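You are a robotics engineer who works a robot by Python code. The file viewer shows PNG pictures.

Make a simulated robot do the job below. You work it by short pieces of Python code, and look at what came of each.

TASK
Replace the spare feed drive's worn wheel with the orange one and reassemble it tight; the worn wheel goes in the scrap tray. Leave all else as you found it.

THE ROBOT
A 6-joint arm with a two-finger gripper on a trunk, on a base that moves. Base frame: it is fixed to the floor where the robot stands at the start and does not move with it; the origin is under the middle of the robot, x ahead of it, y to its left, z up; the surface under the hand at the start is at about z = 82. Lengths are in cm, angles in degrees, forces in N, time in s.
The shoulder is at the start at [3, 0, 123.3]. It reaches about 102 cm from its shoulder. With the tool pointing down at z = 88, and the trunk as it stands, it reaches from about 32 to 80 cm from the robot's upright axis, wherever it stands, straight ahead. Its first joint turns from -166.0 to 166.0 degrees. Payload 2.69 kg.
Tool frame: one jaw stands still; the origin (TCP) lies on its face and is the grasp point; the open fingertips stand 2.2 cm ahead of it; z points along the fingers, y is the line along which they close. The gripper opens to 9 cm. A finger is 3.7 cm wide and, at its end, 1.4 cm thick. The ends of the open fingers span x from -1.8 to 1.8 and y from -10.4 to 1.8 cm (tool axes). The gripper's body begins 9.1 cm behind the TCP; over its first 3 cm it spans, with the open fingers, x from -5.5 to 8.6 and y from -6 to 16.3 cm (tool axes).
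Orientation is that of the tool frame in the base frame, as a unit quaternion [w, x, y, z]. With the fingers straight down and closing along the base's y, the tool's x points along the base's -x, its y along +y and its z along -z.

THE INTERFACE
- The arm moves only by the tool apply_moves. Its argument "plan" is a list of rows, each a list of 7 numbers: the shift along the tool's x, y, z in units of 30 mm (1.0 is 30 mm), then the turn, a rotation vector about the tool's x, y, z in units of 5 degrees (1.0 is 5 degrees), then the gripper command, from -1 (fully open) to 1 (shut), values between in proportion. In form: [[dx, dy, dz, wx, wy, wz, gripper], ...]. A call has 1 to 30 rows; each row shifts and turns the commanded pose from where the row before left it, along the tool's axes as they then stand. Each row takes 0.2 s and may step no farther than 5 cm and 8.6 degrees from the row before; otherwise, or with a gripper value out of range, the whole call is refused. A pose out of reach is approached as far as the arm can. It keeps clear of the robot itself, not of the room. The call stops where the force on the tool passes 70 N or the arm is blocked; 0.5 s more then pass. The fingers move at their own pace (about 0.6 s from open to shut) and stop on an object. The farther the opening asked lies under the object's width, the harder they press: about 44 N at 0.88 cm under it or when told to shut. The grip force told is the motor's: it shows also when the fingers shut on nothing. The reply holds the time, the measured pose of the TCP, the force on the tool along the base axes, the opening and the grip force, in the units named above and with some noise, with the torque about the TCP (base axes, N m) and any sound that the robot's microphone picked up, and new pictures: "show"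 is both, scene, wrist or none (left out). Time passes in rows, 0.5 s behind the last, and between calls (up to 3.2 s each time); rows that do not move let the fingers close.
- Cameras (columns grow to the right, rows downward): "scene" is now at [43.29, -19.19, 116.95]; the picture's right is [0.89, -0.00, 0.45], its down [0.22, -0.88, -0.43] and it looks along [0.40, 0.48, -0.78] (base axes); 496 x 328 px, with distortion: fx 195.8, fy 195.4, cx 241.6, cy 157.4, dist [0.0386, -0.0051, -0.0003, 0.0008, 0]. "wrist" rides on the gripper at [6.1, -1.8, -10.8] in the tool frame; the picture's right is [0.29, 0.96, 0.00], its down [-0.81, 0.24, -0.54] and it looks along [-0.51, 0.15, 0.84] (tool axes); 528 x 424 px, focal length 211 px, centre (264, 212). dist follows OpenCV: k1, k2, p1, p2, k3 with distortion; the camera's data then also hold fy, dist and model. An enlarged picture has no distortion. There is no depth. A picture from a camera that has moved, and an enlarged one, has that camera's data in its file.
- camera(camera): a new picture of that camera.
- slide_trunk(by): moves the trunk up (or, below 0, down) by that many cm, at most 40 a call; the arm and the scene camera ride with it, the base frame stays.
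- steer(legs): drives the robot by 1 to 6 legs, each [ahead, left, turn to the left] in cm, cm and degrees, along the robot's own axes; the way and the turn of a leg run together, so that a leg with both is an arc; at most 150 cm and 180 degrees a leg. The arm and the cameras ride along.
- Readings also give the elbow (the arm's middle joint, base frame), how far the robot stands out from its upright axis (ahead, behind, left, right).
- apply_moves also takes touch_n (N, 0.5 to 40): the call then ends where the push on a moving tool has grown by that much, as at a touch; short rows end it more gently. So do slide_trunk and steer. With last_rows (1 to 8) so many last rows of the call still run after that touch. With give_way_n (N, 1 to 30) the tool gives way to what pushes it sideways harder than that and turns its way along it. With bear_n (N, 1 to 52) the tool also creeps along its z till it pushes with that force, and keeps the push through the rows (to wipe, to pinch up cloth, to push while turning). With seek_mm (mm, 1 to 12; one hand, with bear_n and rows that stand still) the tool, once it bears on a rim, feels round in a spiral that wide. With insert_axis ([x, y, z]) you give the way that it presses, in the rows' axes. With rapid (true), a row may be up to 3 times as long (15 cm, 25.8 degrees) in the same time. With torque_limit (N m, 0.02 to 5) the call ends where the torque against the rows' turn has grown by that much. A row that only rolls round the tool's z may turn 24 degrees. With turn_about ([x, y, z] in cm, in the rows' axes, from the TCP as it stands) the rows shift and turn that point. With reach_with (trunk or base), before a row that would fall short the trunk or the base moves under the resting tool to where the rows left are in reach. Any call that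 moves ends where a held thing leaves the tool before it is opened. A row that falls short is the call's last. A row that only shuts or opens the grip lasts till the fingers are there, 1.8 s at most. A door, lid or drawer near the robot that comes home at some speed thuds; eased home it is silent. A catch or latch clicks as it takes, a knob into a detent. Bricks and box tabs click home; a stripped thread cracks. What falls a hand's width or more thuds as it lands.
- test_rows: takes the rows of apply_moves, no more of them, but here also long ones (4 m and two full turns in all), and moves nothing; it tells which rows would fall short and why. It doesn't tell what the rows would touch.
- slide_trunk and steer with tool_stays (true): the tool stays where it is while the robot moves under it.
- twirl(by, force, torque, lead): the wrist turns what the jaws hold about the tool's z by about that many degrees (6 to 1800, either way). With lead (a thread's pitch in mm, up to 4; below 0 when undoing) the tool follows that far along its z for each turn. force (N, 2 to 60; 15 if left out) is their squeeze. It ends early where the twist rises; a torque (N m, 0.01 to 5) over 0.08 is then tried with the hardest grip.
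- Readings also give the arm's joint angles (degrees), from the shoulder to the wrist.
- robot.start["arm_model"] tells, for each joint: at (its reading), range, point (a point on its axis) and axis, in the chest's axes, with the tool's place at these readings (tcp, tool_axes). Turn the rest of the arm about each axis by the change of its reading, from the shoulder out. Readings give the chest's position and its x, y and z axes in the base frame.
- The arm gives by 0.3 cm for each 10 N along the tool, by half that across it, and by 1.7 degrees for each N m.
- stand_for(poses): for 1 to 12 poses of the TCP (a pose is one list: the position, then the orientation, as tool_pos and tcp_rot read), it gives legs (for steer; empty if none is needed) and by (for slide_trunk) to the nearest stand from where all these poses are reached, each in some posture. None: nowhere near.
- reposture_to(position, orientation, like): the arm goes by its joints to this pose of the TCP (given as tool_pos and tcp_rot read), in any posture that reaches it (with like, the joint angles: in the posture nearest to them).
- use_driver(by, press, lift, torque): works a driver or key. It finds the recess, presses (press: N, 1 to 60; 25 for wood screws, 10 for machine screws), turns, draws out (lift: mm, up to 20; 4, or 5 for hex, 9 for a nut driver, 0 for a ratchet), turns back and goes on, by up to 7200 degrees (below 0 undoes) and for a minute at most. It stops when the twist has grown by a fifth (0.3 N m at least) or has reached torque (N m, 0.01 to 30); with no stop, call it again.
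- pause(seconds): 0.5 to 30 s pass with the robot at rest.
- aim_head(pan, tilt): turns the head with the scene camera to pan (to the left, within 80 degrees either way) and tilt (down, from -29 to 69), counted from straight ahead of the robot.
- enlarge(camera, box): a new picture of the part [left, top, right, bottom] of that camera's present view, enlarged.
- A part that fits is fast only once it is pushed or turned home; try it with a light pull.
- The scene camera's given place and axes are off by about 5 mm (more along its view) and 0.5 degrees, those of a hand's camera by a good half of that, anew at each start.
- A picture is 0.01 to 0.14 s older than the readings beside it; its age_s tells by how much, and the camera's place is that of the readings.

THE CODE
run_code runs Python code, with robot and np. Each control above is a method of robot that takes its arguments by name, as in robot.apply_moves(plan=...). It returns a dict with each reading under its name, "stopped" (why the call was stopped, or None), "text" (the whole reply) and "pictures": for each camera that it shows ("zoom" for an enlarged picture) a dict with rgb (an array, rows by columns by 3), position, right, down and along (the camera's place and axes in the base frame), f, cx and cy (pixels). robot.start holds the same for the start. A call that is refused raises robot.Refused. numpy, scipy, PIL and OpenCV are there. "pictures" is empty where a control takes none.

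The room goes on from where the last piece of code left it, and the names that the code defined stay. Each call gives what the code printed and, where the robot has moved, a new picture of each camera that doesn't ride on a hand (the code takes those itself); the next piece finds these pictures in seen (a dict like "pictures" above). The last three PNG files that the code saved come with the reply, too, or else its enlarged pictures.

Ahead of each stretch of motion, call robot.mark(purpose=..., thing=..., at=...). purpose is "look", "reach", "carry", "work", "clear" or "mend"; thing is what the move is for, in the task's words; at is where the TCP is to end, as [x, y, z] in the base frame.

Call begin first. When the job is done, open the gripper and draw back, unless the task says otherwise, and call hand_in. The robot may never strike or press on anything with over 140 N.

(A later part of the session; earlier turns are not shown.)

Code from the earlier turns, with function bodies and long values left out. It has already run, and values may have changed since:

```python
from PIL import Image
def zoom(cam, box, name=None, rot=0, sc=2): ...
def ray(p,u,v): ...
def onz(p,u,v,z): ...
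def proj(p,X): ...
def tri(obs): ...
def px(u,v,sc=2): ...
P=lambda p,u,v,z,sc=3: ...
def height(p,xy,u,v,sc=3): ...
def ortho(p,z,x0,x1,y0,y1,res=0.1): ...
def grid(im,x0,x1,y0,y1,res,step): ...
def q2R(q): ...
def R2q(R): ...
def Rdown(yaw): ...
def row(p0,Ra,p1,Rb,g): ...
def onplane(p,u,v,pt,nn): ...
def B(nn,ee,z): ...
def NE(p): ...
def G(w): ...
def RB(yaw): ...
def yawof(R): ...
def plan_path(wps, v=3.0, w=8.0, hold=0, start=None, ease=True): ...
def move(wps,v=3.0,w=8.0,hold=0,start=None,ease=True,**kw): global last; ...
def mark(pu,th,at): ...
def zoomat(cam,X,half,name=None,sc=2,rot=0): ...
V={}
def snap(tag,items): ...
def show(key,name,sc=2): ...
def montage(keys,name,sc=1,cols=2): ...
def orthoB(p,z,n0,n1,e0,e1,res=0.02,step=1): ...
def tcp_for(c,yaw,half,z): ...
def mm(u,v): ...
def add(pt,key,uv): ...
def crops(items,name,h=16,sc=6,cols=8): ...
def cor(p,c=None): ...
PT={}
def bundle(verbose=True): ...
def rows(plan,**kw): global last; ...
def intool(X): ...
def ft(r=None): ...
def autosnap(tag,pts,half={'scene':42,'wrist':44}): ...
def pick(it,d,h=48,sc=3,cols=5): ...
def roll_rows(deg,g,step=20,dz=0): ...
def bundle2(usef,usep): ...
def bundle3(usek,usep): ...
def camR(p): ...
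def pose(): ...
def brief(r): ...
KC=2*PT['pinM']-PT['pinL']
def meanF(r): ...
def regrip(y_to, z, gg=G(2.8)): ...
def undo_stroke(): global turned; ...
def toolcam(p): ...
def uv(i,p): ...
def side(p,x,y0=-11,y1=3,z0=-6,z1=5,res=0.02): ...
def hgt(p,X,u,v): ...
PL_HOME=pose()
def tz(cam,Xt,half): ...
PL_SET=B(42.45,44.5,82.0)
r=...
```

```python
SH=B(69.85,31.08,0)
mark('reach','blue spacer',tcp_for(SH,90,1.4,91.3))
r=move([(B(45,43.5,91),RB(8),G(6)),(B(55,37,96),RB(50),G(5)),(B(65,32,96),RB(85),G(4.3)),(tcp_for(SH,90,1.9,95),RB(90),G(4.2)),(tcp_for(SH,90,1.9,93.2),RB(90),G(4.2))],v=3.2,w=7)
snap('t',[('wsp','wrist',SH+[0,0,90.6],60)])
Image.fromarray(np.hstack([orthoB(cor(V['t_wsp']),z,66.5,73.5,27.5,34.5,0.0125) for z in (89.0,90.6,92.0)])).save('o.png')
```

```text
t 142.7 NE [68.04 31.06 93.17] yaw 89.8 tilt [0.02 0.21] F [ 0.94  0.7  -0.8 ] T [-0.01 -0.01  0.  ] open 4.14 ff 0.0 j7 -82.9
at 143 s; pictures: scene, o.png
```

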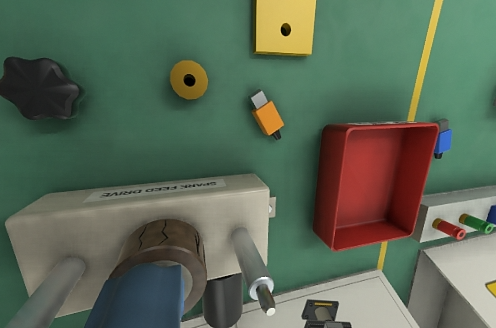

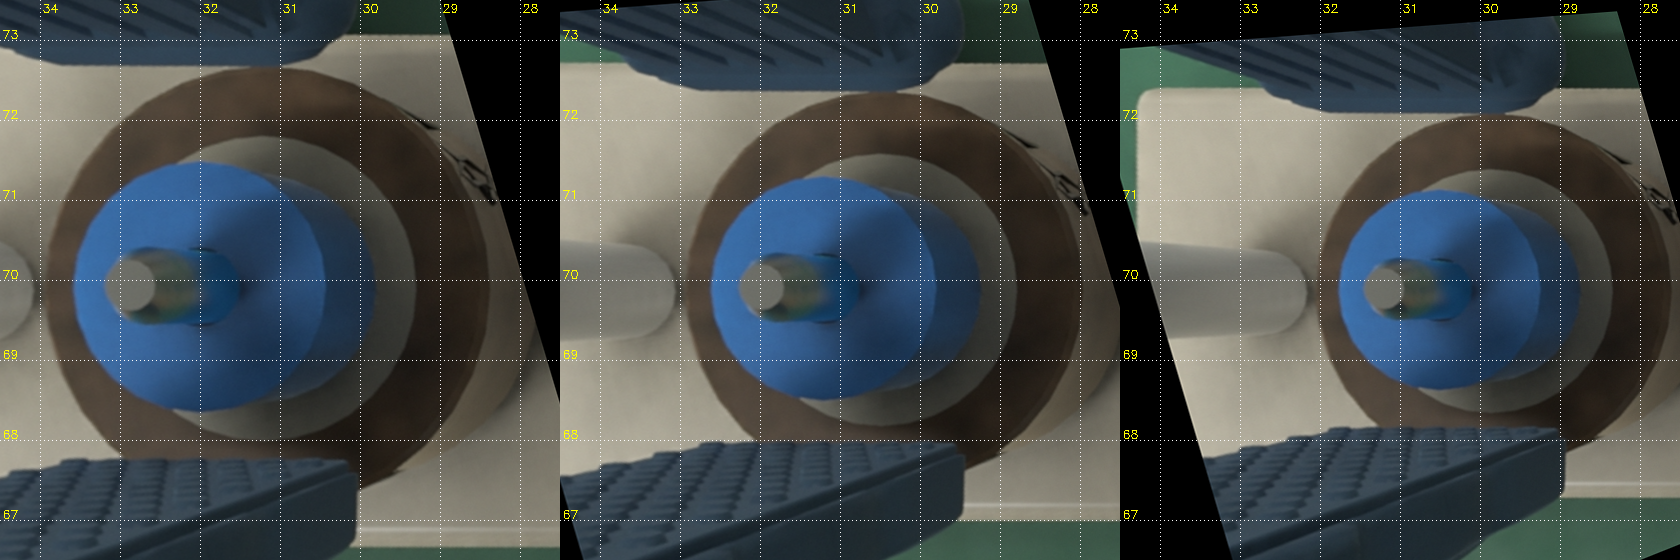

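```python
SH=B(69.86,31.1,0)
snap('t',[('wpinM','wrist',PT['pinM'],44),('wpinL','wrist',PT['pinL'],44),('spinL','scene',PT['pinL'],42),('snut1','scene',PT['nut1'],42),('wnut1','wrist',PT['nut1'],44),('wstud','wrist',B(69.84,25.3,92.6),44)])
r=move([(tcp_for(SH,90,1.8,91.7),RB(90),G(4.2)),(tcp_for(SH,90,1.5,91.3),RB(90),G(3.7))],v=0.5,touch_n=6)
print(intool(SH+[0,0,90.6]))
if not r['stopped']:
    r=rows([[0,0,0,0,0,0,G(3.1)],[0,0,0,0,0,0,G(2.6)],[0,0,0,0,0,0,G(2.25)],[0,0,0,0,0,0,G(2.25)],[0,0,0,0,0,0,G(2.25)]])
print(intool(SH+[0,0,90.6]))
V['u_wsp']=tz('wrist',[0,-1.4,0.7],55); show('u_wsp','z1.png')
```

```text
t 144.3 NE [68.04 30.96 91.53] yaw 90.1 tilt [-0.09 -0.1 ] F [0.24 0.59 0.8 ] T [ 0.04 -0.01  0.01] open 3.73 ff 0.1 j7 -82.7
    stopped in row 5: the force on the tool changed by as much as was asked; the commanded pose now lies on the row's line, as far along as the tool got
[-0.14 -1.82  0.93]
[-0.14 -1.82  0.93]
at 144 s; pictures: scene, z1.png
```

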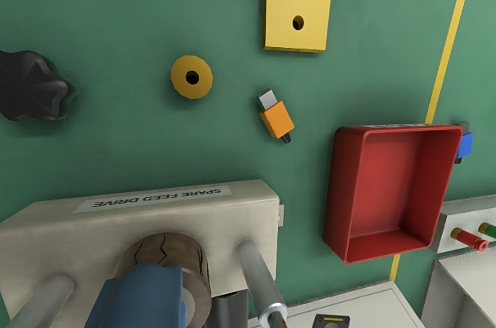

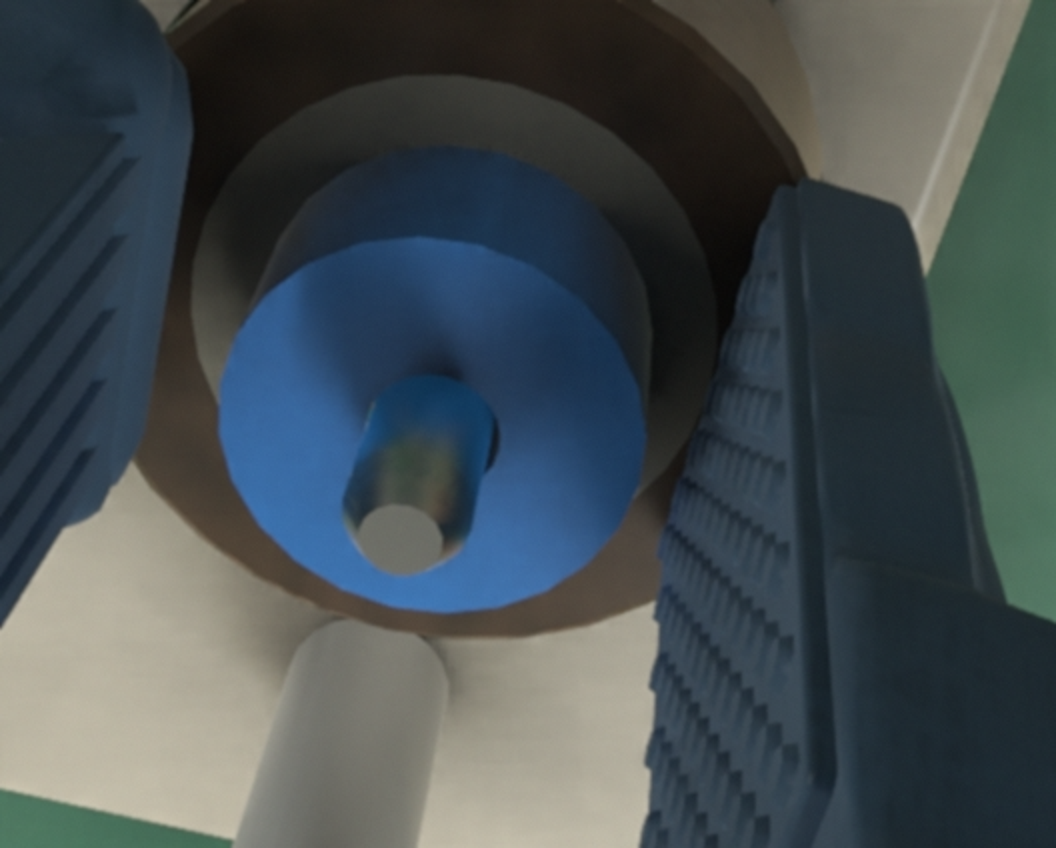

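```python
r=rows([[-0.06/3,-0.18/3,-0.03/3,0,0,0,G(3.7)],[-0.06/3,-0.18/3,0,0,0,0,G(3.7)],[0,0,0,0,0,0,G(3.1)],[0,0,0,0,0,0,G(2.6)],[0,0,0,0,0,0,G(2.25)],[0,0,0,0,0,0,G(2.25)],[0,0,0,0,0,0,G(2.25)]])
print(intool(SH+[0,0,90.6]))
V['u_wsp']=tz('wrist',[0,-1.4,0.7],55); show('u_wsp','z1.png')
```

```text
t 146.7 NE [68.56 31.09 91.59] yaw 90.0 tilt [ 0.37 -0.17] F [ 3.55 -0.71  0.4 ] T [ 0.02 -0.   -0.02] open 2.62 ff 17.1 j7 -82.3
    mean force: [2.11, -1.59, 0.67]
[-0.01 -1.29  1.  ]
at 147 s; pictures: scene, z1.png
```

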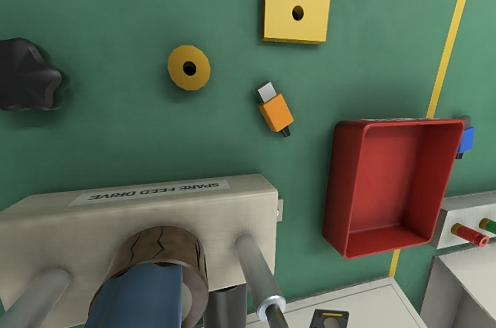

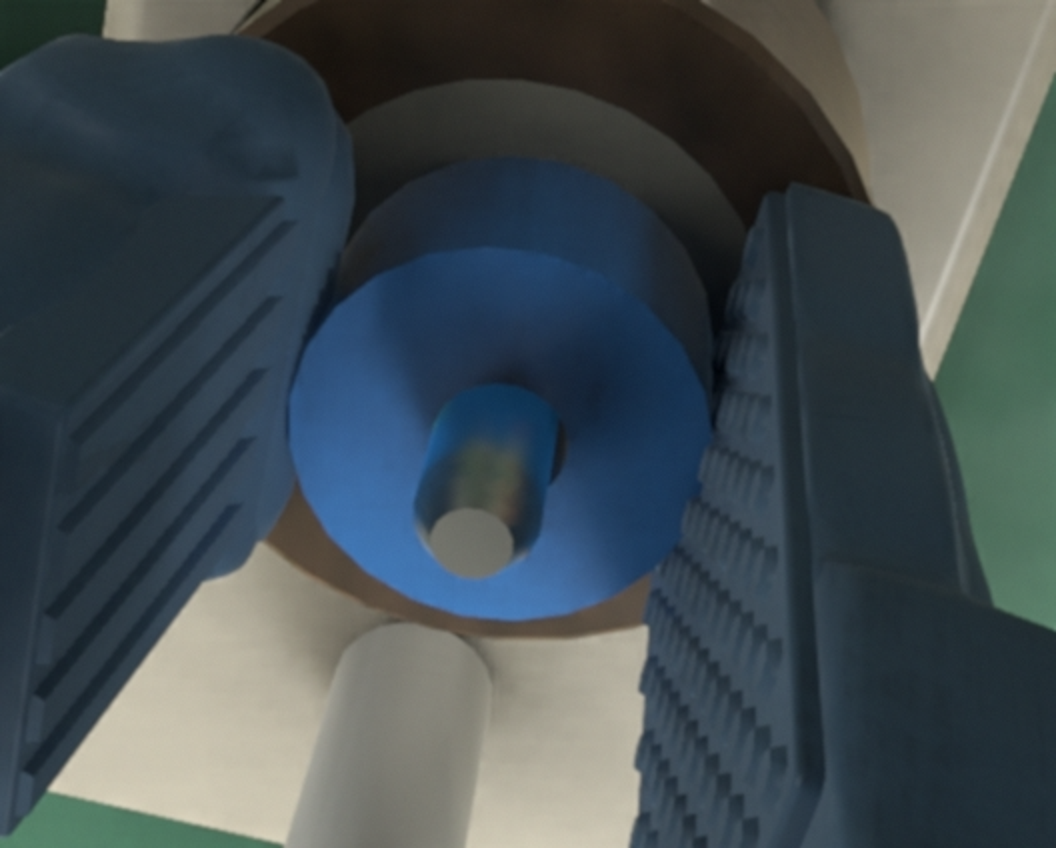

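```python
SP_HOME=pose(); SPP=B(50.5,29,0); g=G(2.25)
mark('carry','blue spacer (set aside on the bench)',tcp_for(SPP,90,1.35,84.2))
r=rows([[0,0,-0.15/3,0,0,0,g]]*2+[[0,0,-0.45/3,0,0,0,g]]*8,touch_n=8)
V['v_wsp']=tz('wrist',[0,-1.4,0.7],55)
if not r['stopped'] and r['opening']>2.5:
    r=move([(B(66,31,96),RB(90),g),(B(56,29.8,94),RB(90),g),(tcp_for(SPP,90,1.35,89),RB(90),g),(tcp_for(SPP,90,1.35,85.2),RB(90),g)],v=3)
    V['w_wsp']=tz('wrist',[0,-1.4,0.7],55); montage(['u_wsp','v_wsp','w_wsp'],'m.png',cols=3)
```

```text
t 149.1 NE [68.39 31.2  95.62] yaw 90.1 tilt [ 0.31 -0.16] F [-0.38 -0.84  0.1 ] T [0.02 0.05 0.02] open 2.62 ff 16.2 j7 -82.3
t 151.6 NE [48.98 28.7  85.33] yaw 90.0 tilt [-0.33 -0.02] F [0.05 0.54 0.4 ] T [ 0.    0.05 -0.03] open 2.62 ff 15.6 j7 -78.6
at 152 s; pictures: scene, m.png
```

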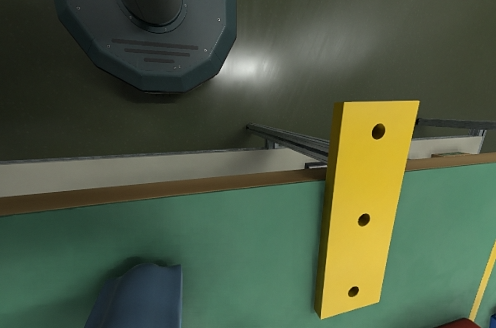

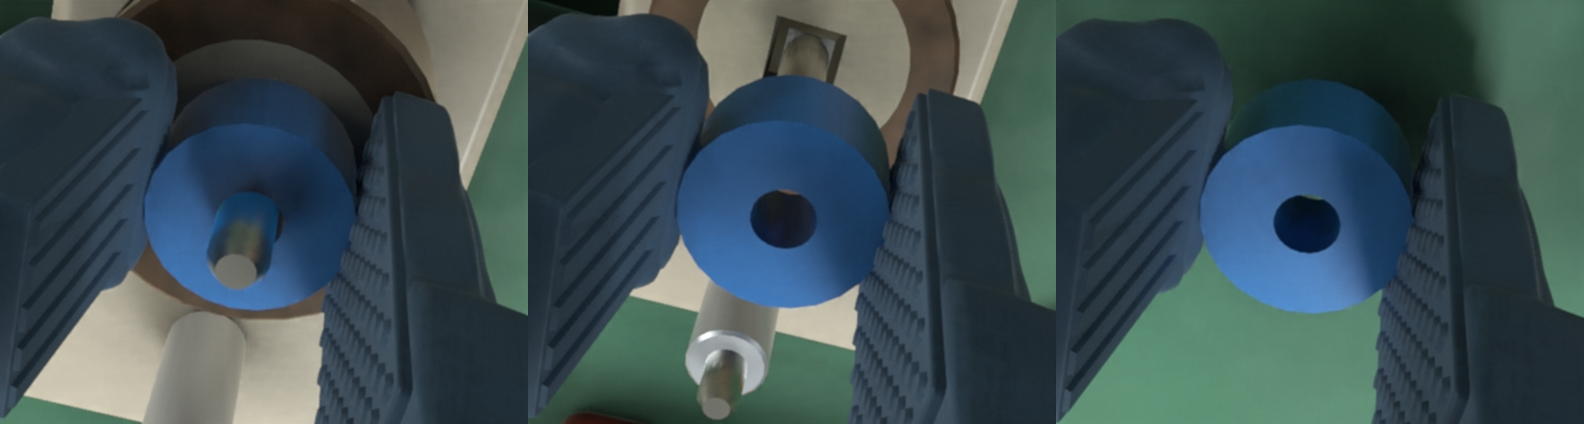

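```python
r=rows([[0,0,0.35/3,0,0,0,g]]*2+[[0,0,0.1/3,0,0,0,g]]*9,touch_n=3)
if r['stopped']:
    SP_SETP=pose()
    mark('clear','blue spacer',SP_SETP[0]+[0,0,5])
    r=rows([[0,0,0,0,0,0,G(2.9)],[0,0,-0.03/3,0,0,0,G(3.5)],[0,0,0,0,0,0,G(3.9)],[0,0.35/3,-0.1/3,0,0,0,G(4.2)],[0,0.1/3,-1/3,0,0,0,G(4.2)],[0,0,-1.8/3,0,0,0,G(4.5)]])
    snap('x',[('wsp','wrist',B(50.4,28.7,83.2),50)])
    mark('reach','worn wheel',tcp_for(SH,90,2.75,88.6))
    r=move([(B(51,29,92),RB(90),G(5.5)),(B(58,30,95.8),RB(90),G(6.8)),(tcp_for(SH,90,3.3,95.3),RB(90),G(7.1)),(tcp_for(SH,90,3.3,93),RB(90),G(7.1))],v=3.2)
    snap('y',[('wwh','wrist',SH+[0,0,89],44)])
    Image.fromarray(np.hstack([orthoB(cor(V['y_wwh']),89,66.5,73.5,27.5,34.5,0.01),orthoB(cor(V['x_wsp']),83.2,47,54,25.5,32,0.01)])).save('o.png')
```

```text
t 153.6 NE [48.99 28.95 84.2 ] yaw 90.1 tilt [-0.28 -0.09] F [0.19 1.1  1.3 ] T [ 0.02 -0.    0.  ] open 2.62 ff 15.3 j7 -83.3
    stopped in row 8: the force on the tool changed by as much as was asked; the commanded pose now lies on the row's line, as far along as the tool got
t 155.7 NE [48.73 29.02 87.29] yaw 90.0 tilt [-0.08 -0.02] F [0.36 0.53 0.  ] T [-0.03 -0.01  0.  ] open 4.47 ff 0.0 j7 -81.4
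t 157.9 NE [66.37 31.11 92.64] yaw 90.1 tilt [-0.1  -0.09] F [ 0.18  0.79 -0.2 ] T [ 0.01 -0.03  0.01] open 7.02 ff 0.0 j7 -82.3
at 158 s; pictures: scene, o.png
```

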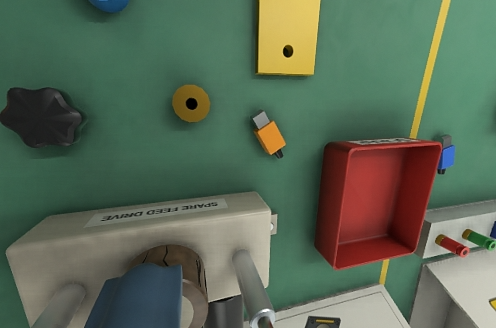

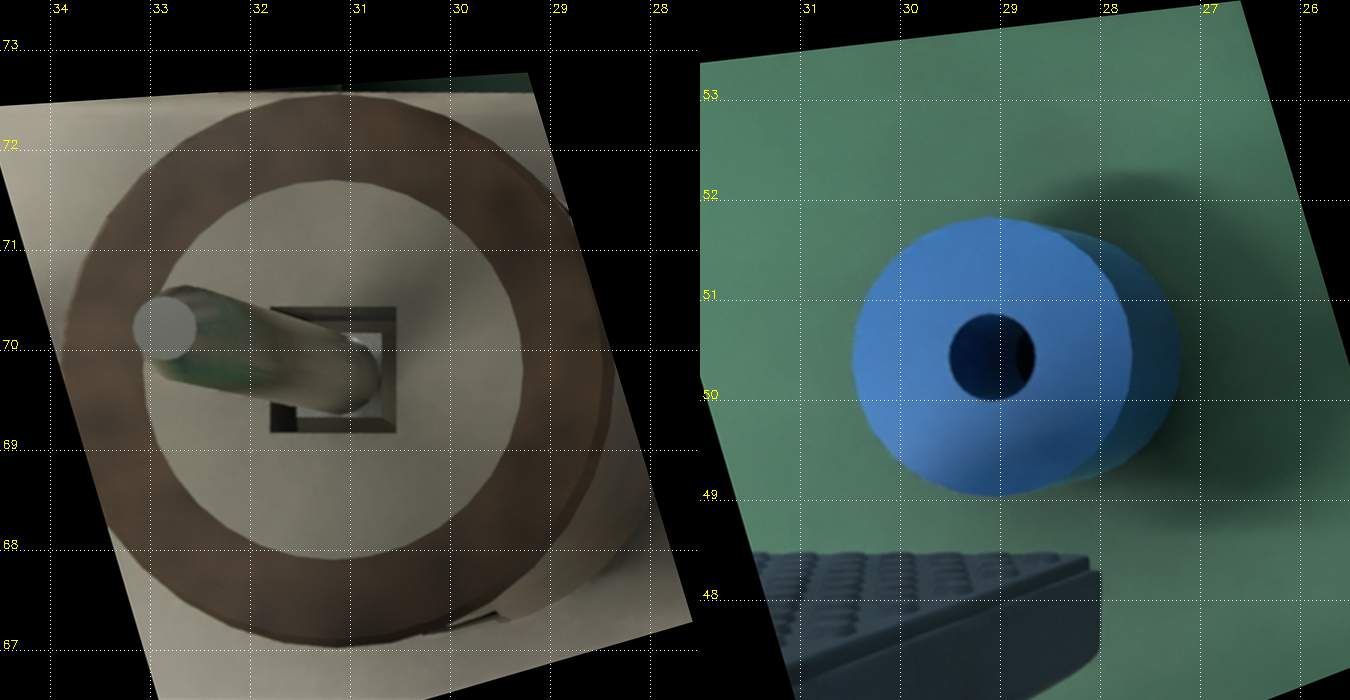

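```python
snap('y',[('tray','scene',B(68,53,84),110)])
Image.fromarray(np.hstack([orthoB(cor(V[k]),85.6,58,78,43,63,0.04) for k in ('y_tray','c_scene','b_scene')])).save('o.png')
r=move([(tcp_for(SH,90,3.25,90.5),RB(90),G(6.9)),(tcp_for(SH,90,3.15,88.7),RB(90),G(6.7))],v=0.5,touch_n=8)
if not r['stopped']:
    r=move([(tcp_for(SH,90,2.85,88.65),RB(90),G(6.3))],v=0.2)
    r=rows([[0,0,0,0,0,0,G(5.7)],[0,0,0,0,0,0,G(5.2)],[0,0,0,0,0,0,G(4.8)],[0,0,0,0,0,0,G(4.8)],[0,0,0,0,0,0,G(4.8)]])
print(intool(SH+[0,0,89]))
V['z_wwh']=tz('wrist',[0,-2.7,-0.4],90); show('z_wwh','z1.png')
```

```text
t 160.0 NE [66.82 30.98 88.85] yaw 90.0 tilt [-0.19  0.42] F [-0.38 -0.11  0.  ] T [ 0.03  0.01 -0.01] open 6.76 ff 0.0 j7 -83.7
t 161.0 NE [66.98 31.15 88.62] yaw 90.0 tilt [ 0.15 -0.21] F [-1.05 -0.31  0.5 ] T [ 0.01 -0.01 -0.01] open 6.39 ff 0.1 j7 -82.1
t 162.3 NE [67.09 31.25 88.67] yaw 90.1 tilt [ 0.28 -0.22] F [3.41 0.81 0.2 ] T [-0.01 -0.    0.03] open 5.55 ff 40.7 j7 -82.0
    mean force: [2.48, -0.02, 0.26]
[ 0.16 -2.77 -0.32]
at 162 s; pictures: scene, o.png, z1.png
```

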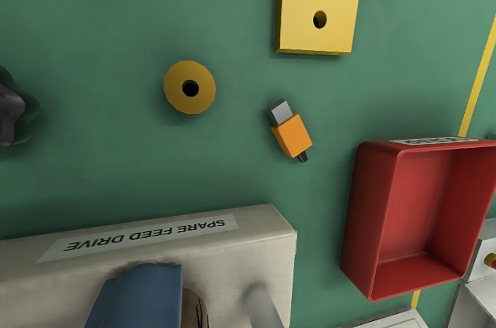

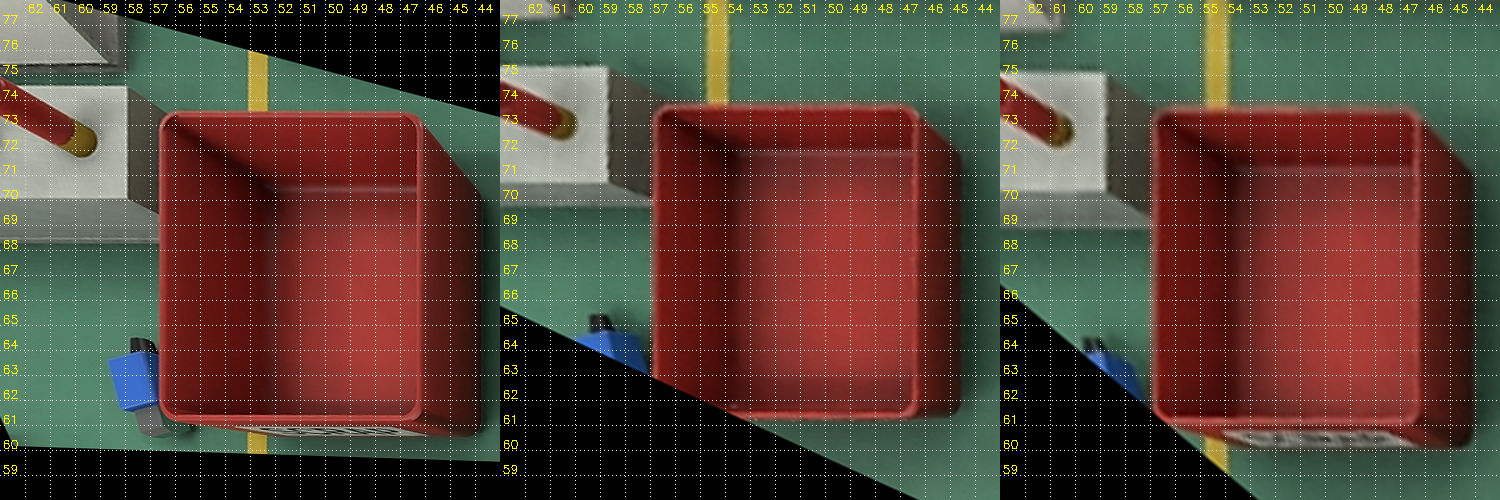

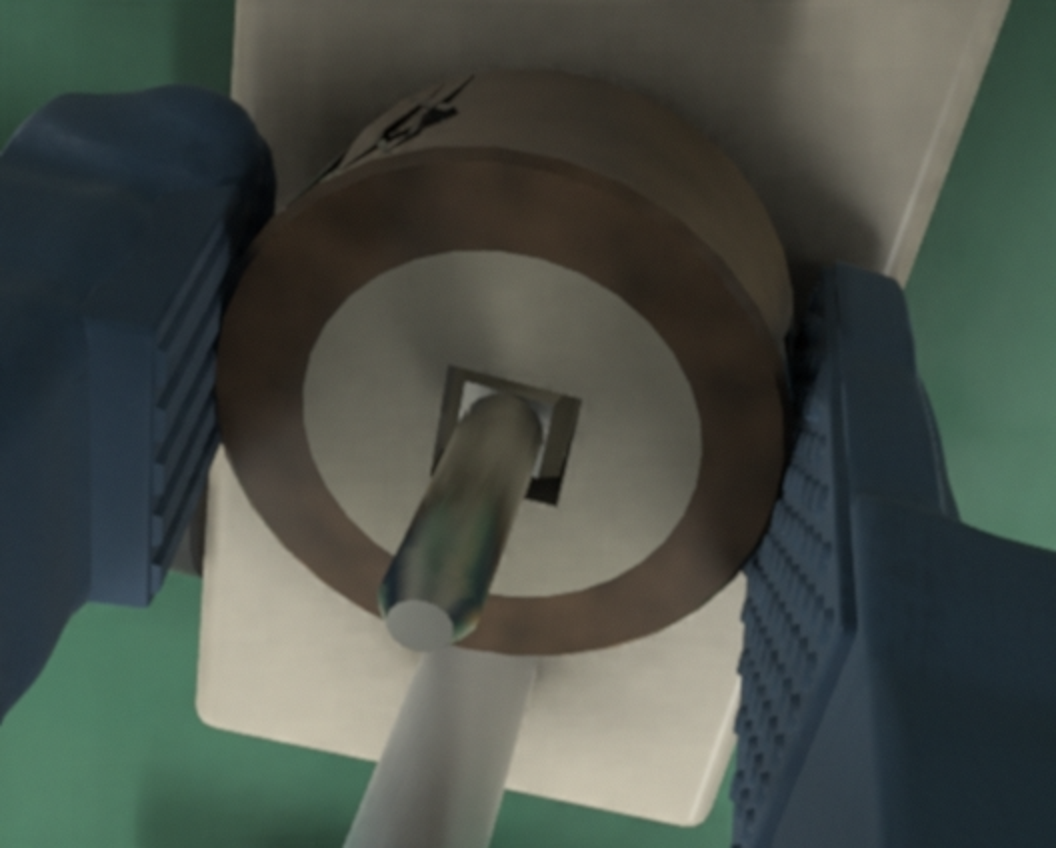

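```python
WH_HOME=pose(); g=G(4.8); TR=B(64.4,52.4,84.55)
mark('carry','worn wheel (to the scrap tray)',TR)
r=rows([[0,0,-0.1/3,0,0,0,g]]*2+[[0,0,-0.3/3,0,0,0,g]]*2+[[0,0,-0.5/3,0,0,0,g]]*13,touch_n=12)
if not r['stopped'] and r['opening']>5.4:
    r=move([(B(66.8,34,96.6),RB(90),g),(B(64.8,48,95.5),RB(90),g),(TR+[0,0,7.5],RB(90),g),(TR+[0,0,4],RB(90),g)],v=3)
    snap('A',[]); show('A_wrist','w.png')
    Image.fromarray(np.hstack([orthoB(cor(V[k]),85.1,58,78,43,63,0.04) for k in ('A_scene','A_wrist')])).save('o.png')
```

```text
t 166.1 NE [67.11 31.13 96.14] yaw 90.0 tilt [ 0.11 -0.23] F [-0.25  0.13 -1.5 ] T [ 0.01  0.   -0.01] open 5.55 ff 40.4 j7 -82.1
t 168.5 NE [64.29 52.58 88.43] yaw 90.0 tilt [ 0.03 -0.02] F [-0.57 -0.17 -1.  ] T [0.   0.03 0.01] open 5.55 ff 40.6 j7 -61.2
at 168 s; pictures: scene, w.png, o.png
```

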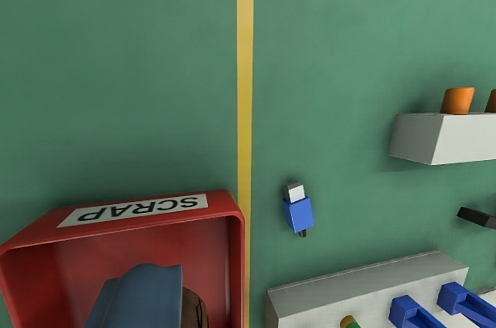

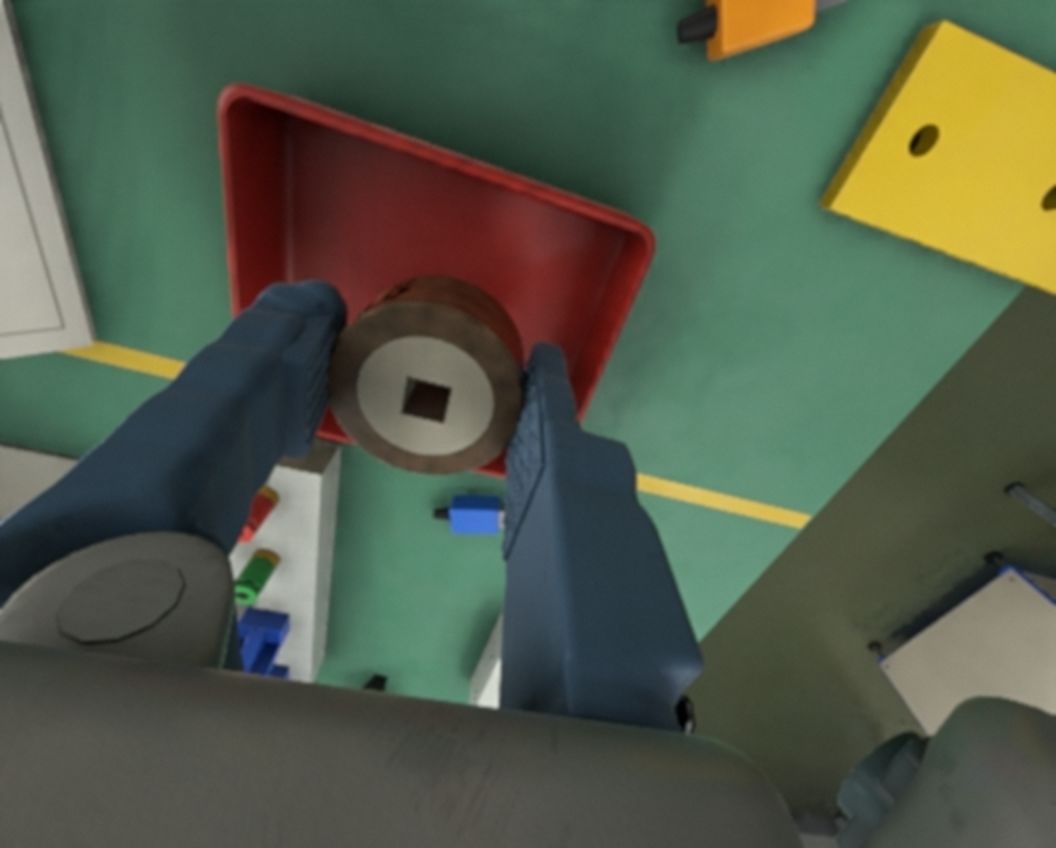

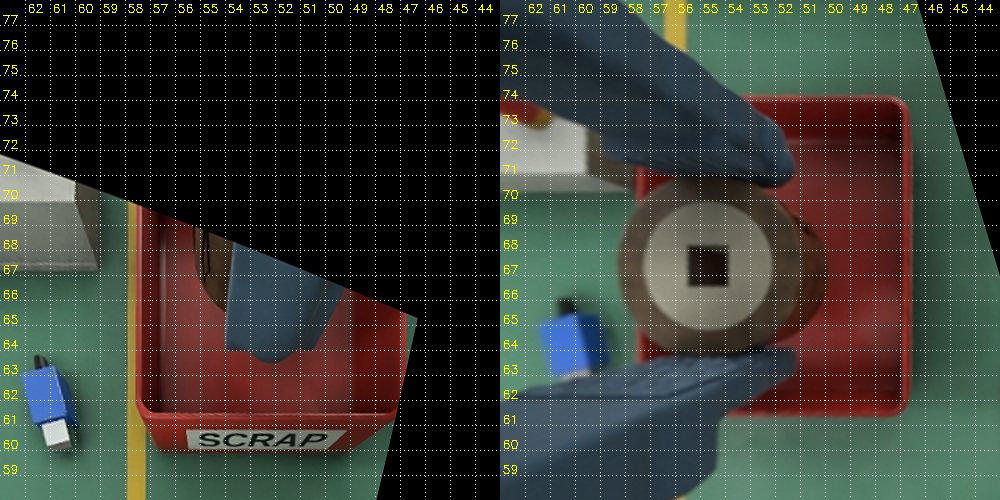

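```python
r=rows([[0,-0.02/3,0.5/3,0,0,0,g]]*6+[[0,0,0.25/3,0,0,0,g]]+[[0,0,0.12/3,0,0,0,g]]*10,touch_n=3)
if r['stopped'] and pose()[0][2]<85:
    mark('clear','worn wheel',pose()[0]+[0,0,8])
    r=rows([[0,0,0,0,0,0,G(5.6)],[0,0,0,0,0,0,G(6.1)],[0,0,0,0,0,0,G(6.3)],[0,0.35/3,-0.1/3,0,0,0,G(6.5)],[0,0.05/3,-1/3,0,0,0,G(6.5)],[0,0,-2/3,0,0,0,G(6.5)],[0,0,-2.5/3,0,0,0,G(6.5)]])
    OW=np.mean([PT['h%d'%i] for i in range(4)],0)
    ang=np.mean([(np.degrees(np.arctan2(*NE(PT['h%d'%((i+1)%4)]-PT['h%d'%i])[1::-1])))%90 for i in range(4)]); print(NE(OW),ang)
    mark('reach','orange wheel',tcp_for(OW,ang,2.8,84.25))
    r=move([(B(63.5,50,95),RB(86),G(6.8)),(B(62,33,96.5),RB(62),G(7.2))],v=3.2)
    snap('B',[('sh','scene',SH+[0,0,88.5],55),('wsh','wrist',SH+[0,0,88.5],55),('stud','scene',KC-[0,0,2],42),('wstud','wrist',KC-[0,0,2],44)])
    montage(['B_sh','B_wsh','B_stud','B_wstud'],'m.png')
```

```text
t 171.6 NE [64.43 52.54 84.69] yaw 90.0 tilt [ 0.01 -0.02] F [-0.49 -0.46 -1.9 ] T [-0.01  0.04  0.01] open 5.55 ff 40.5 j7 -61.3
    stopped in row 13: the force on the tool changed by as much as was asked; the commanded pose now lies on the row's line, as far along as the tool got
t 173.7 NE [64.11 52.57 90.21] yaw 90.0 tilt [-0.1  -0.13] F [-0.2   0.67 -1.4 ] T [-0.03 -0.01  0.03] open 6.49 ff 0.1 j7 -61.0
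[57.24 15.22 84.63] 37.29659833634352
t 175.9 NE [61.88 32.88 96.46] yaw 61.7 tilt [-0.02  0.09] F [ 0.12 -0.07  0.1 ] T [ 0.   -0.01  0.01] open 7.16 ff 0.1 j7 -51.7
at 176 s; pictures: scene, m.png
```

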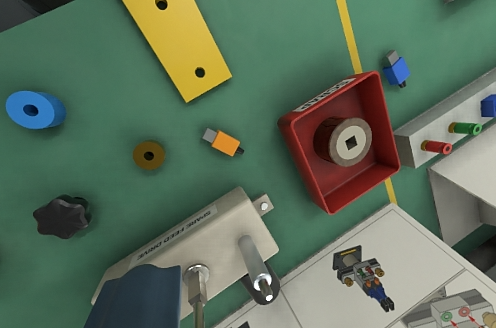

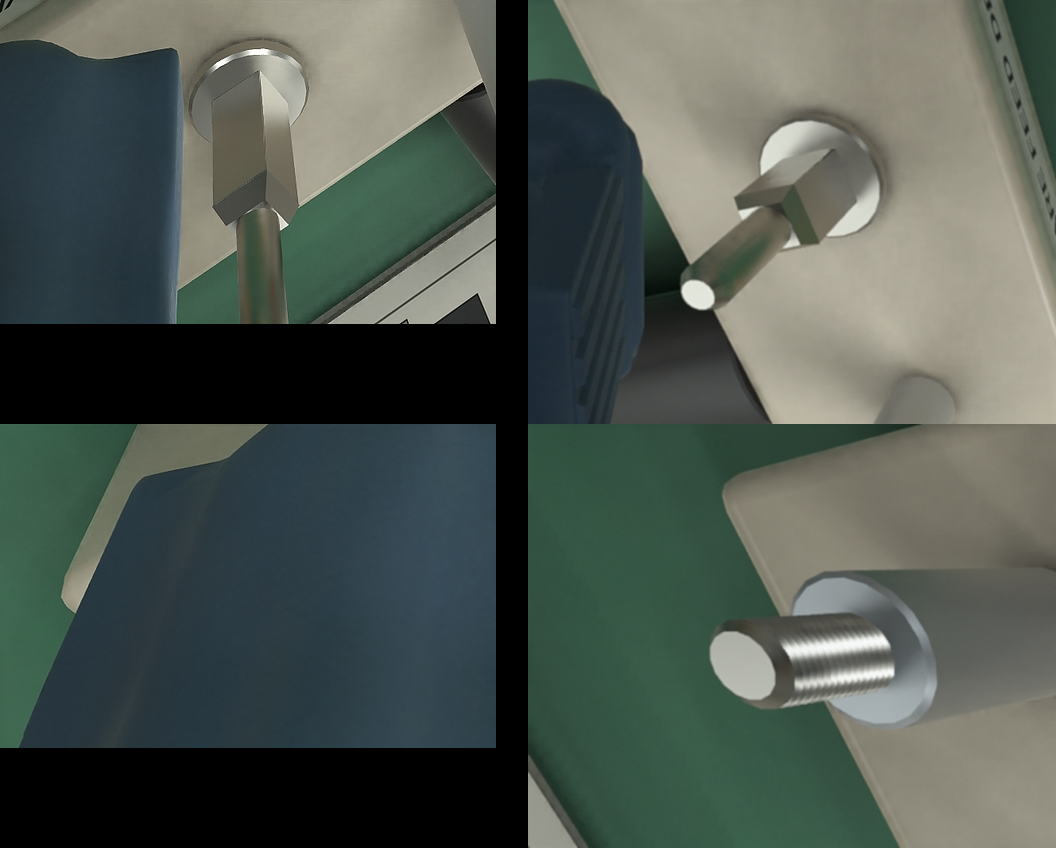

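```python
p=cor(V['B_sh'])
for z in (88.3,88.4,88.5):
    c=[NE(onz(p,u,v,z)) for u,v in ((213,208),(266,171),(298,207))]; d1=c[1]-c[0]; d2=c[2]-c[1]
    print(z,(c[0]+c[2])/2,np.linalg.norm(d1),np.linalg.norm(d2),np.degrees(np.arctan2(d1[1],d1[0])),np.degrees(np.arctan2(d2[1],d2[0])))
X,res=tri([(cor(V['B_wstud']),*mm(742.5,666)),(cor(V['n_stud']),240,243.5),(cor(V['p_wpl']),*px(513,361))]); print('stud top',NE(X),res); STUD=X
r=move([(B(59,25,95.8),RB(48),G(7.3)),(tcp_for(OW,ang,3.4,92),RB(ang),G(7.3)),(tcp_for(OW,ang,3.4,88),RB(ang),G(7.3))],v=3)
snap('C',[('wwh','wrist',OW,60)])
Image.fromarray(orthoB(cor(V['C_wwh']),84.62,53.5,61,11.5,19,0.01)).save('o.png')
```

```text
88.3 [70.05 30.94 88.3 ] 1.1919177580721065 1.2188658138382926 91.02065821374624 -0.5865372470152748
88.4 [69.95 31.   88.4 ] 1.183596618982652 1.2103565422046954 91.02065821374646 -0.5865372470152052
88.5 [69.85 31.06 88.5 ] 1.1752754798931933 1.201847270571098 91.0206582137453 -0.5865372470153037
stud top [69.81 25.25 92.75] [0.037, 0.072, 0.051]
t 178.7 NE [55.19 17.75 88.02] yaw 37.6 tilt [0.09 0.05] F [0.53 0.68 0.2 ] T [-0.02  0.05  0.01] open 7.16 ff 0.1 j7 -46.3
at 179 s; pictures: scene, o.png
```

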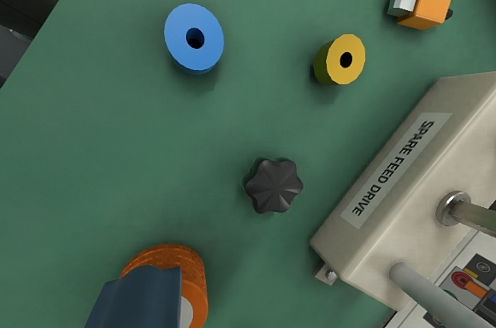

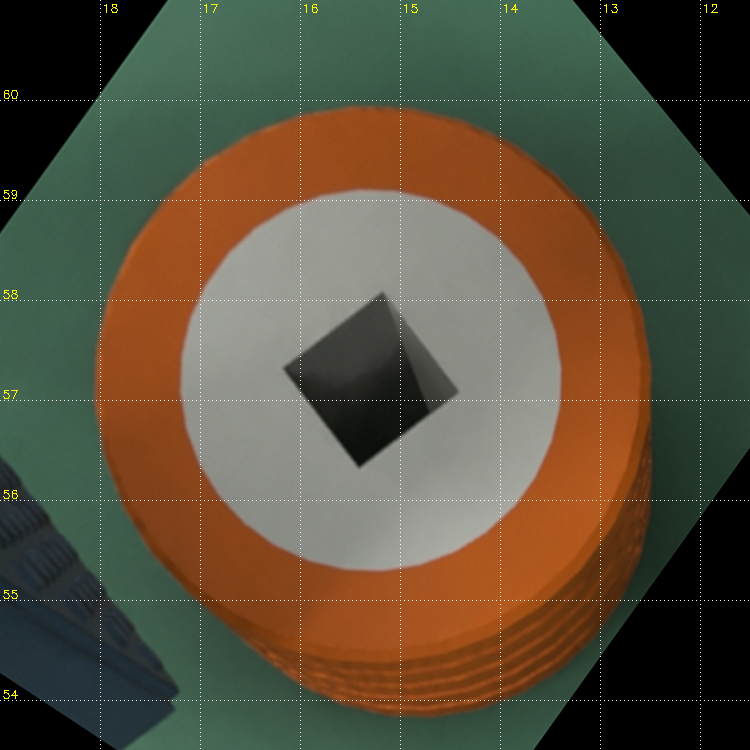

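```python
OW=B(57.22,15.25,84.62)
r=move([(tcp_for(OW,ang,3.3,85.5),RB(ang),G(7.0)),(tcp_for(OW,ang,3.2,84.35),RB(ang),G(6.8))],v=0.9)
r=move([(tcp_for(OW,ang,2.87,84.25),RB(ang),G(6.3))],v=0.2); print(intool(OW))
g=G(4.8)
r=rows([[0,0,0,0,0,0,G(5.8)],[0,0,0,0,0,0,G(5.3)],[0,0,0,0,0,0,g],[0,0,0,0,0,0,g],[0,0,0,0,0,0,g]]); print(intool(OW))
V['D_wwh']=tz('wrist',[0,-2.8,-0.4],70); show('D_wwh','z1.png'); OW_T=intool(OW)
```

```text
t 180.2 NE [55.28 18.03 84.31] yaw 37.4 tilt [-0.2   0.06] F [ 0.74 -0.72 -0.4 ] T [-0.02 -0.02  0.  ] open 6.89 ff 0.1 j7 -45.7
t 181.2 NE [55.53 17.58 84.34] yaw 36.9 tilt [ 0.07 -0.33] F [-1.06  0.41 -0.6 ] T [-0.02 -0.05 -0.01] open 6.36 ff 0.0 j7 -43.2
[ 0.05 -2.88 -0.27]
t 182.6 NE [55.52 17.55 84.31] yaw 36.8 tilt [0.42 0.  ] F [0.7 0.1 0.7] T [-0.02 -0.04  0.01] open 5.57 ff 39.8 j7 -46.5
    mean force: [0.29, -0.45, 0.06]
[ 0.02 -2.86 -0.29]
at 183 s; pictures: scene, z1.png
```

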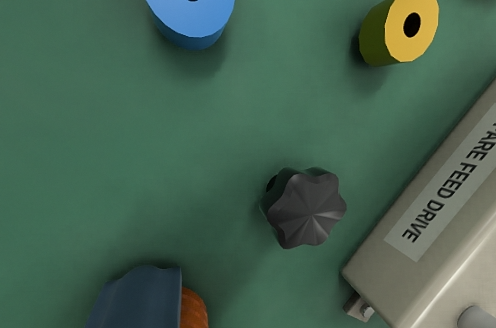

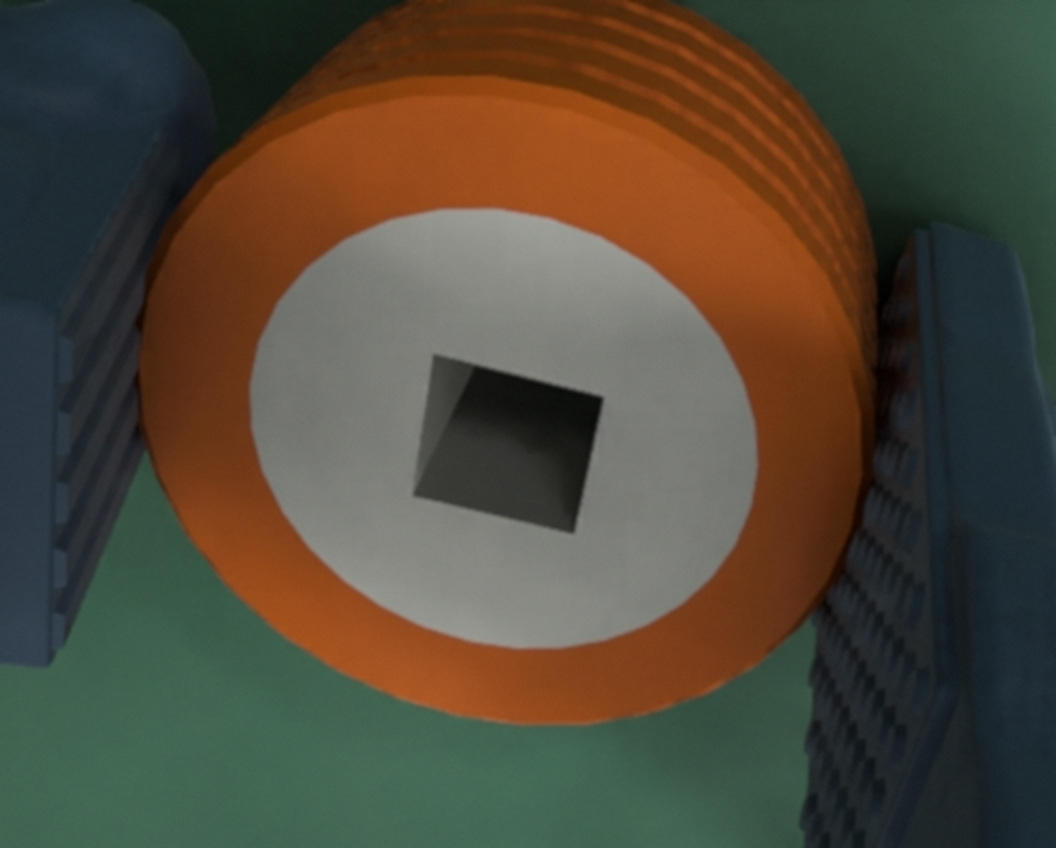

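```python
ez=np.array([0,0,1.])
def sq(k,cs,z):
    p=toolcam(V[k]); c=np.array([onplane(p,*px(u,v),ez*z,ez) for u,v in cs])[:,:2]
    d1=c[1]-c[0]; d2=c[2]-c[1]
    a=(np.degrees(np.arctan2(d1[1],d1[0]))-90, (np.degrees(np.arctan2(d2[1],d2[0]))%360)-180)
    print(k,(c[0]+c[2])/2,np.linalg.norm(d1),np.linalg.norm(d2),a); return (c[0]+c[2])/2,np.mean(a)
c0,a0=sq('z_wwh',[(449,365),(582,399),(557,506)],-0.32)
c1,a1=sq('D_wwh',[(433,353),(604,397),(574,534)],-0.29)
WH_T=np.array([0.16,-2.77,0])+np.r_[c1-c0,0]; print(WH_T,a1-a0)
WH_T=np.r_[(WH_T[:2]+OW_T[:2])/2,2.7]
yw=90.0+(a1-a0)
def tcp_to(X,Xt,R): return np.array(X)-R.apply(Xt)
mark('carry','orange wheel (onto the shaft)',tcp_to(SH+[0,0,86],WH_T,RB(yw)))
p0=pose()[0]
r=move([(p0+[0,0,4],RB(ang),g),(p0+B(1,1.5,10),RB(ang+10),g),(B(61,25,96.8),RB(72),g),(tcp_to(SH+[0,0,94],WH_T,RB(yw)),RB(yw),g),(tcp_to(SH+[0,0,92.7],WH_T,RB(yw)),RB(yw),g)],v=2.5,w=7,hold=1)
print(intool(SH+[0,0,92]),WH_T)
V['E_wwh']=tz('wrist',[0,-2.8,-0.4],70); show('E_wwh','z1.png')
```

```text
z_wwh [ 0.04 -2.73] 1.259289515581222 1.258961371805685 (np.float64(-0.0811779978178464), np.float64(0.21743733573669033))
D_wwh [ 0.04 -2.74] 1.2620012292406315 1.2505476469018793 (np.float64(0.010298503948831694), np.float64(-0.4490724375062314))
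[ 0.17 -2.77  0.  ] -0.2875166357381218
t 185.6 NE [67.01 31.33 95.33] yaw 89.8 tilt [-0.29 -0.3 ] F [-0.39 -0.43 -1.4 ] T [0.01 0.03 0.04] open 5.57 ff 40.0 j7 -81.7
[ 0.2  -2.87  3.32] [ 0.09 -2.82  2.7 ]
at 186 s; pictures: scene, z1.png
```

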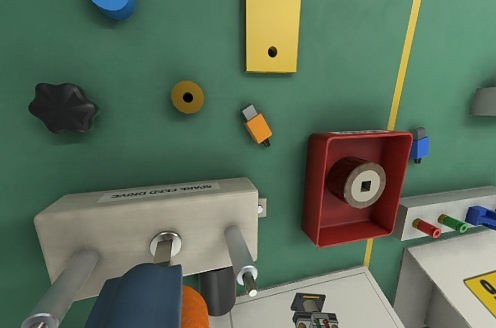

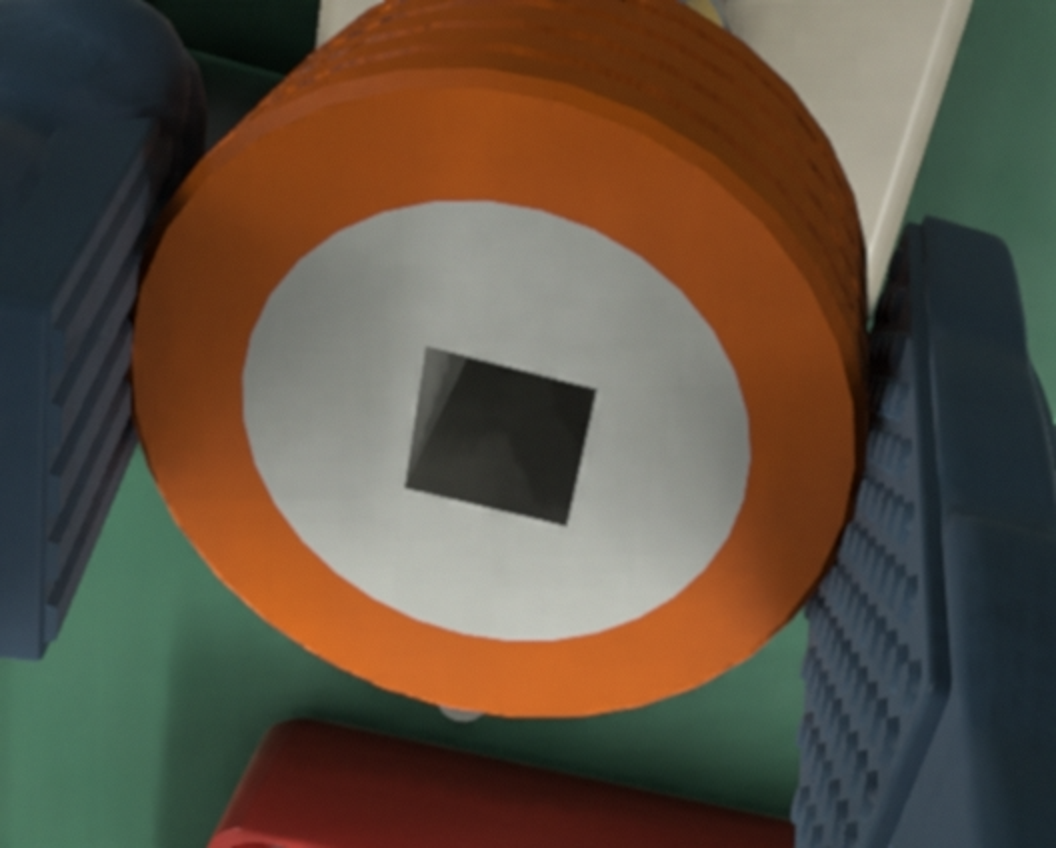

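```python
WH_T=np.array([0.1,-2.8,2.7])
r=move([(tcp_to(SH+[0,0,92.2],WH_T,RB(yw)),RB(yw),g),(tcp_to(SH+[0,0,89.25],WH_T,RB(yw)),RB(yw),g)],v=0.45,touch_n=6)
print(intool(SH+[0,0,89]))
if not r['stopped']:
    r=move([(tcp_to(SH+[0,0,88.9],WH_T,RB(yw)),RB(yw),g),(tcp_to(SH+[0,0,85.6],WH_T,RB(yw)),RB(yw),g)],v=0.25,touch_n=9)
    print(intool(SH+[0,0,86]))
V['F_wwh']=tz('wrist',[0,-2.7,-0.4],90); montage(['z_wwh','F_wwh'],'m.png')
```

```text
t 187.9 NE [67.21 31.3  91.98] yaw 89.9 tilt [0.14 0.17] F [ 0.39  0.43 -1.2 ] T [0.   0.   0.02] open 5.57 ff 39.8 j7 -82.6
[ 0.2  -2.64  2.98]
t 191.3 NE [67.11 31.15 88.75] yaw 89.7 tilt [0.43 0.21] F [ 1.52 -0.9   7.3 ] T [ 0.04 -0.09 -0.01] open 5.57 ff 40.1 j7 -82.8
[ 0.05 -2.73  2.77]
at 191 s; pictures: scene, m.png
```

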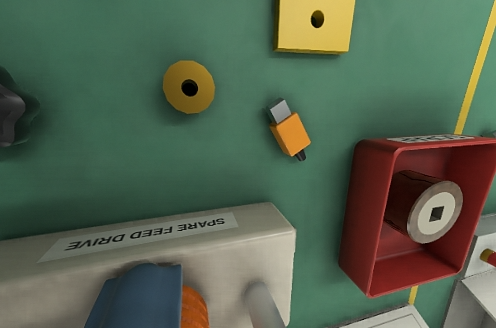

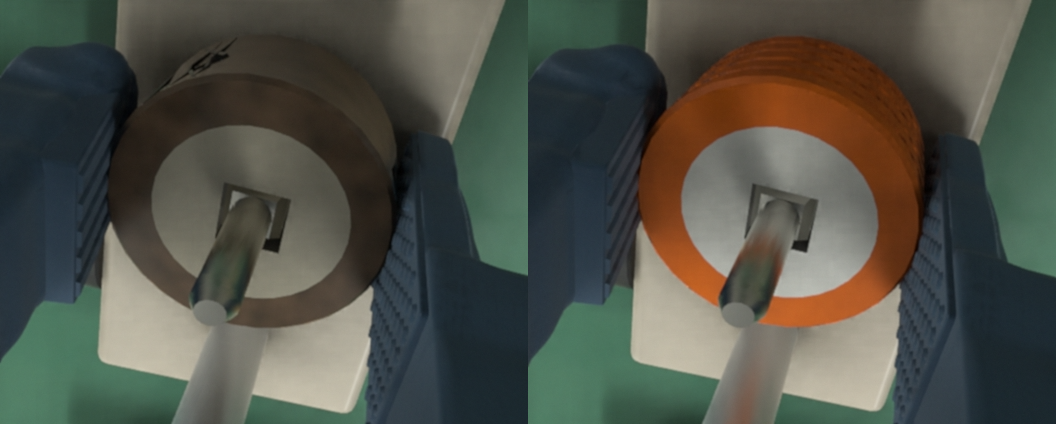

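```python
mark('clear','orange wheel',pose()[0]+[0,0,7])
r=rows([[0,0,-0.2/3,0,0,0,G(5.5)],[0,0,0,0,0,0,G(6.1)],[0,0,0,0,0,0,G(6.5)],[0,0.4/3,-0.1/3,0,0,0,G(6.8)],[0,0.05/3,-1/3,0,0,0,G(6.8)],[0,0,-2/3,0,0,0,G(6.8)],[0,0,-2.2/3,0,0,0,G(6.8)],[0,0.5/3,-2/3,0,0,0,G(6.5)]])
snap('G',[('wwh','wrist',SH+[0,0,89],50)])
SPP=B(50.40,29.0,0)
mark('reach','blue spacer',tcp_for(SPP,90,1.35,84.2))
r=move([(B(60,30.3,96),RB(90),G(5.5)),(B(51,29.2,93),RB(90),G(4.4)),(tcp_for(SPP,90,1.85,88),RB(90),G(4.2)),(tcp_for(SPP,90,1.85,85.6),RB(90),G(4.2))],v=3)
snap('H',[('wsp','wrist',SPP+[0,0,83.2],50)])
Image.fromarray(np.hstack([orthoB(cor(V['G_wwh']),89,66.5,73.5,27.5,34.5,0.01),orthoB(cor(V['H_wsp']),83.2,47,54,25.5,32,0.01)])).save('o.png')
```

```text
t 193.7 NE [65.85 31.1  95.69] yaw 89.7 tilt [-0.01  0.16] F [ 0.   0.  -0.2] T [-0.   -0.02  0.  ] open 6.46 ff 0.0 j7 -82.6
t 195.9 NE [48.55 28.95 85.76] yaw 90.1 tilt [-0.21  0.02] F [-0.51  1.    0.5 ] T [-0.04 -0.    0.05] open 4.33 ff 0.2 j7 -79.0
at 196 s; pictures: scene, o.png
```

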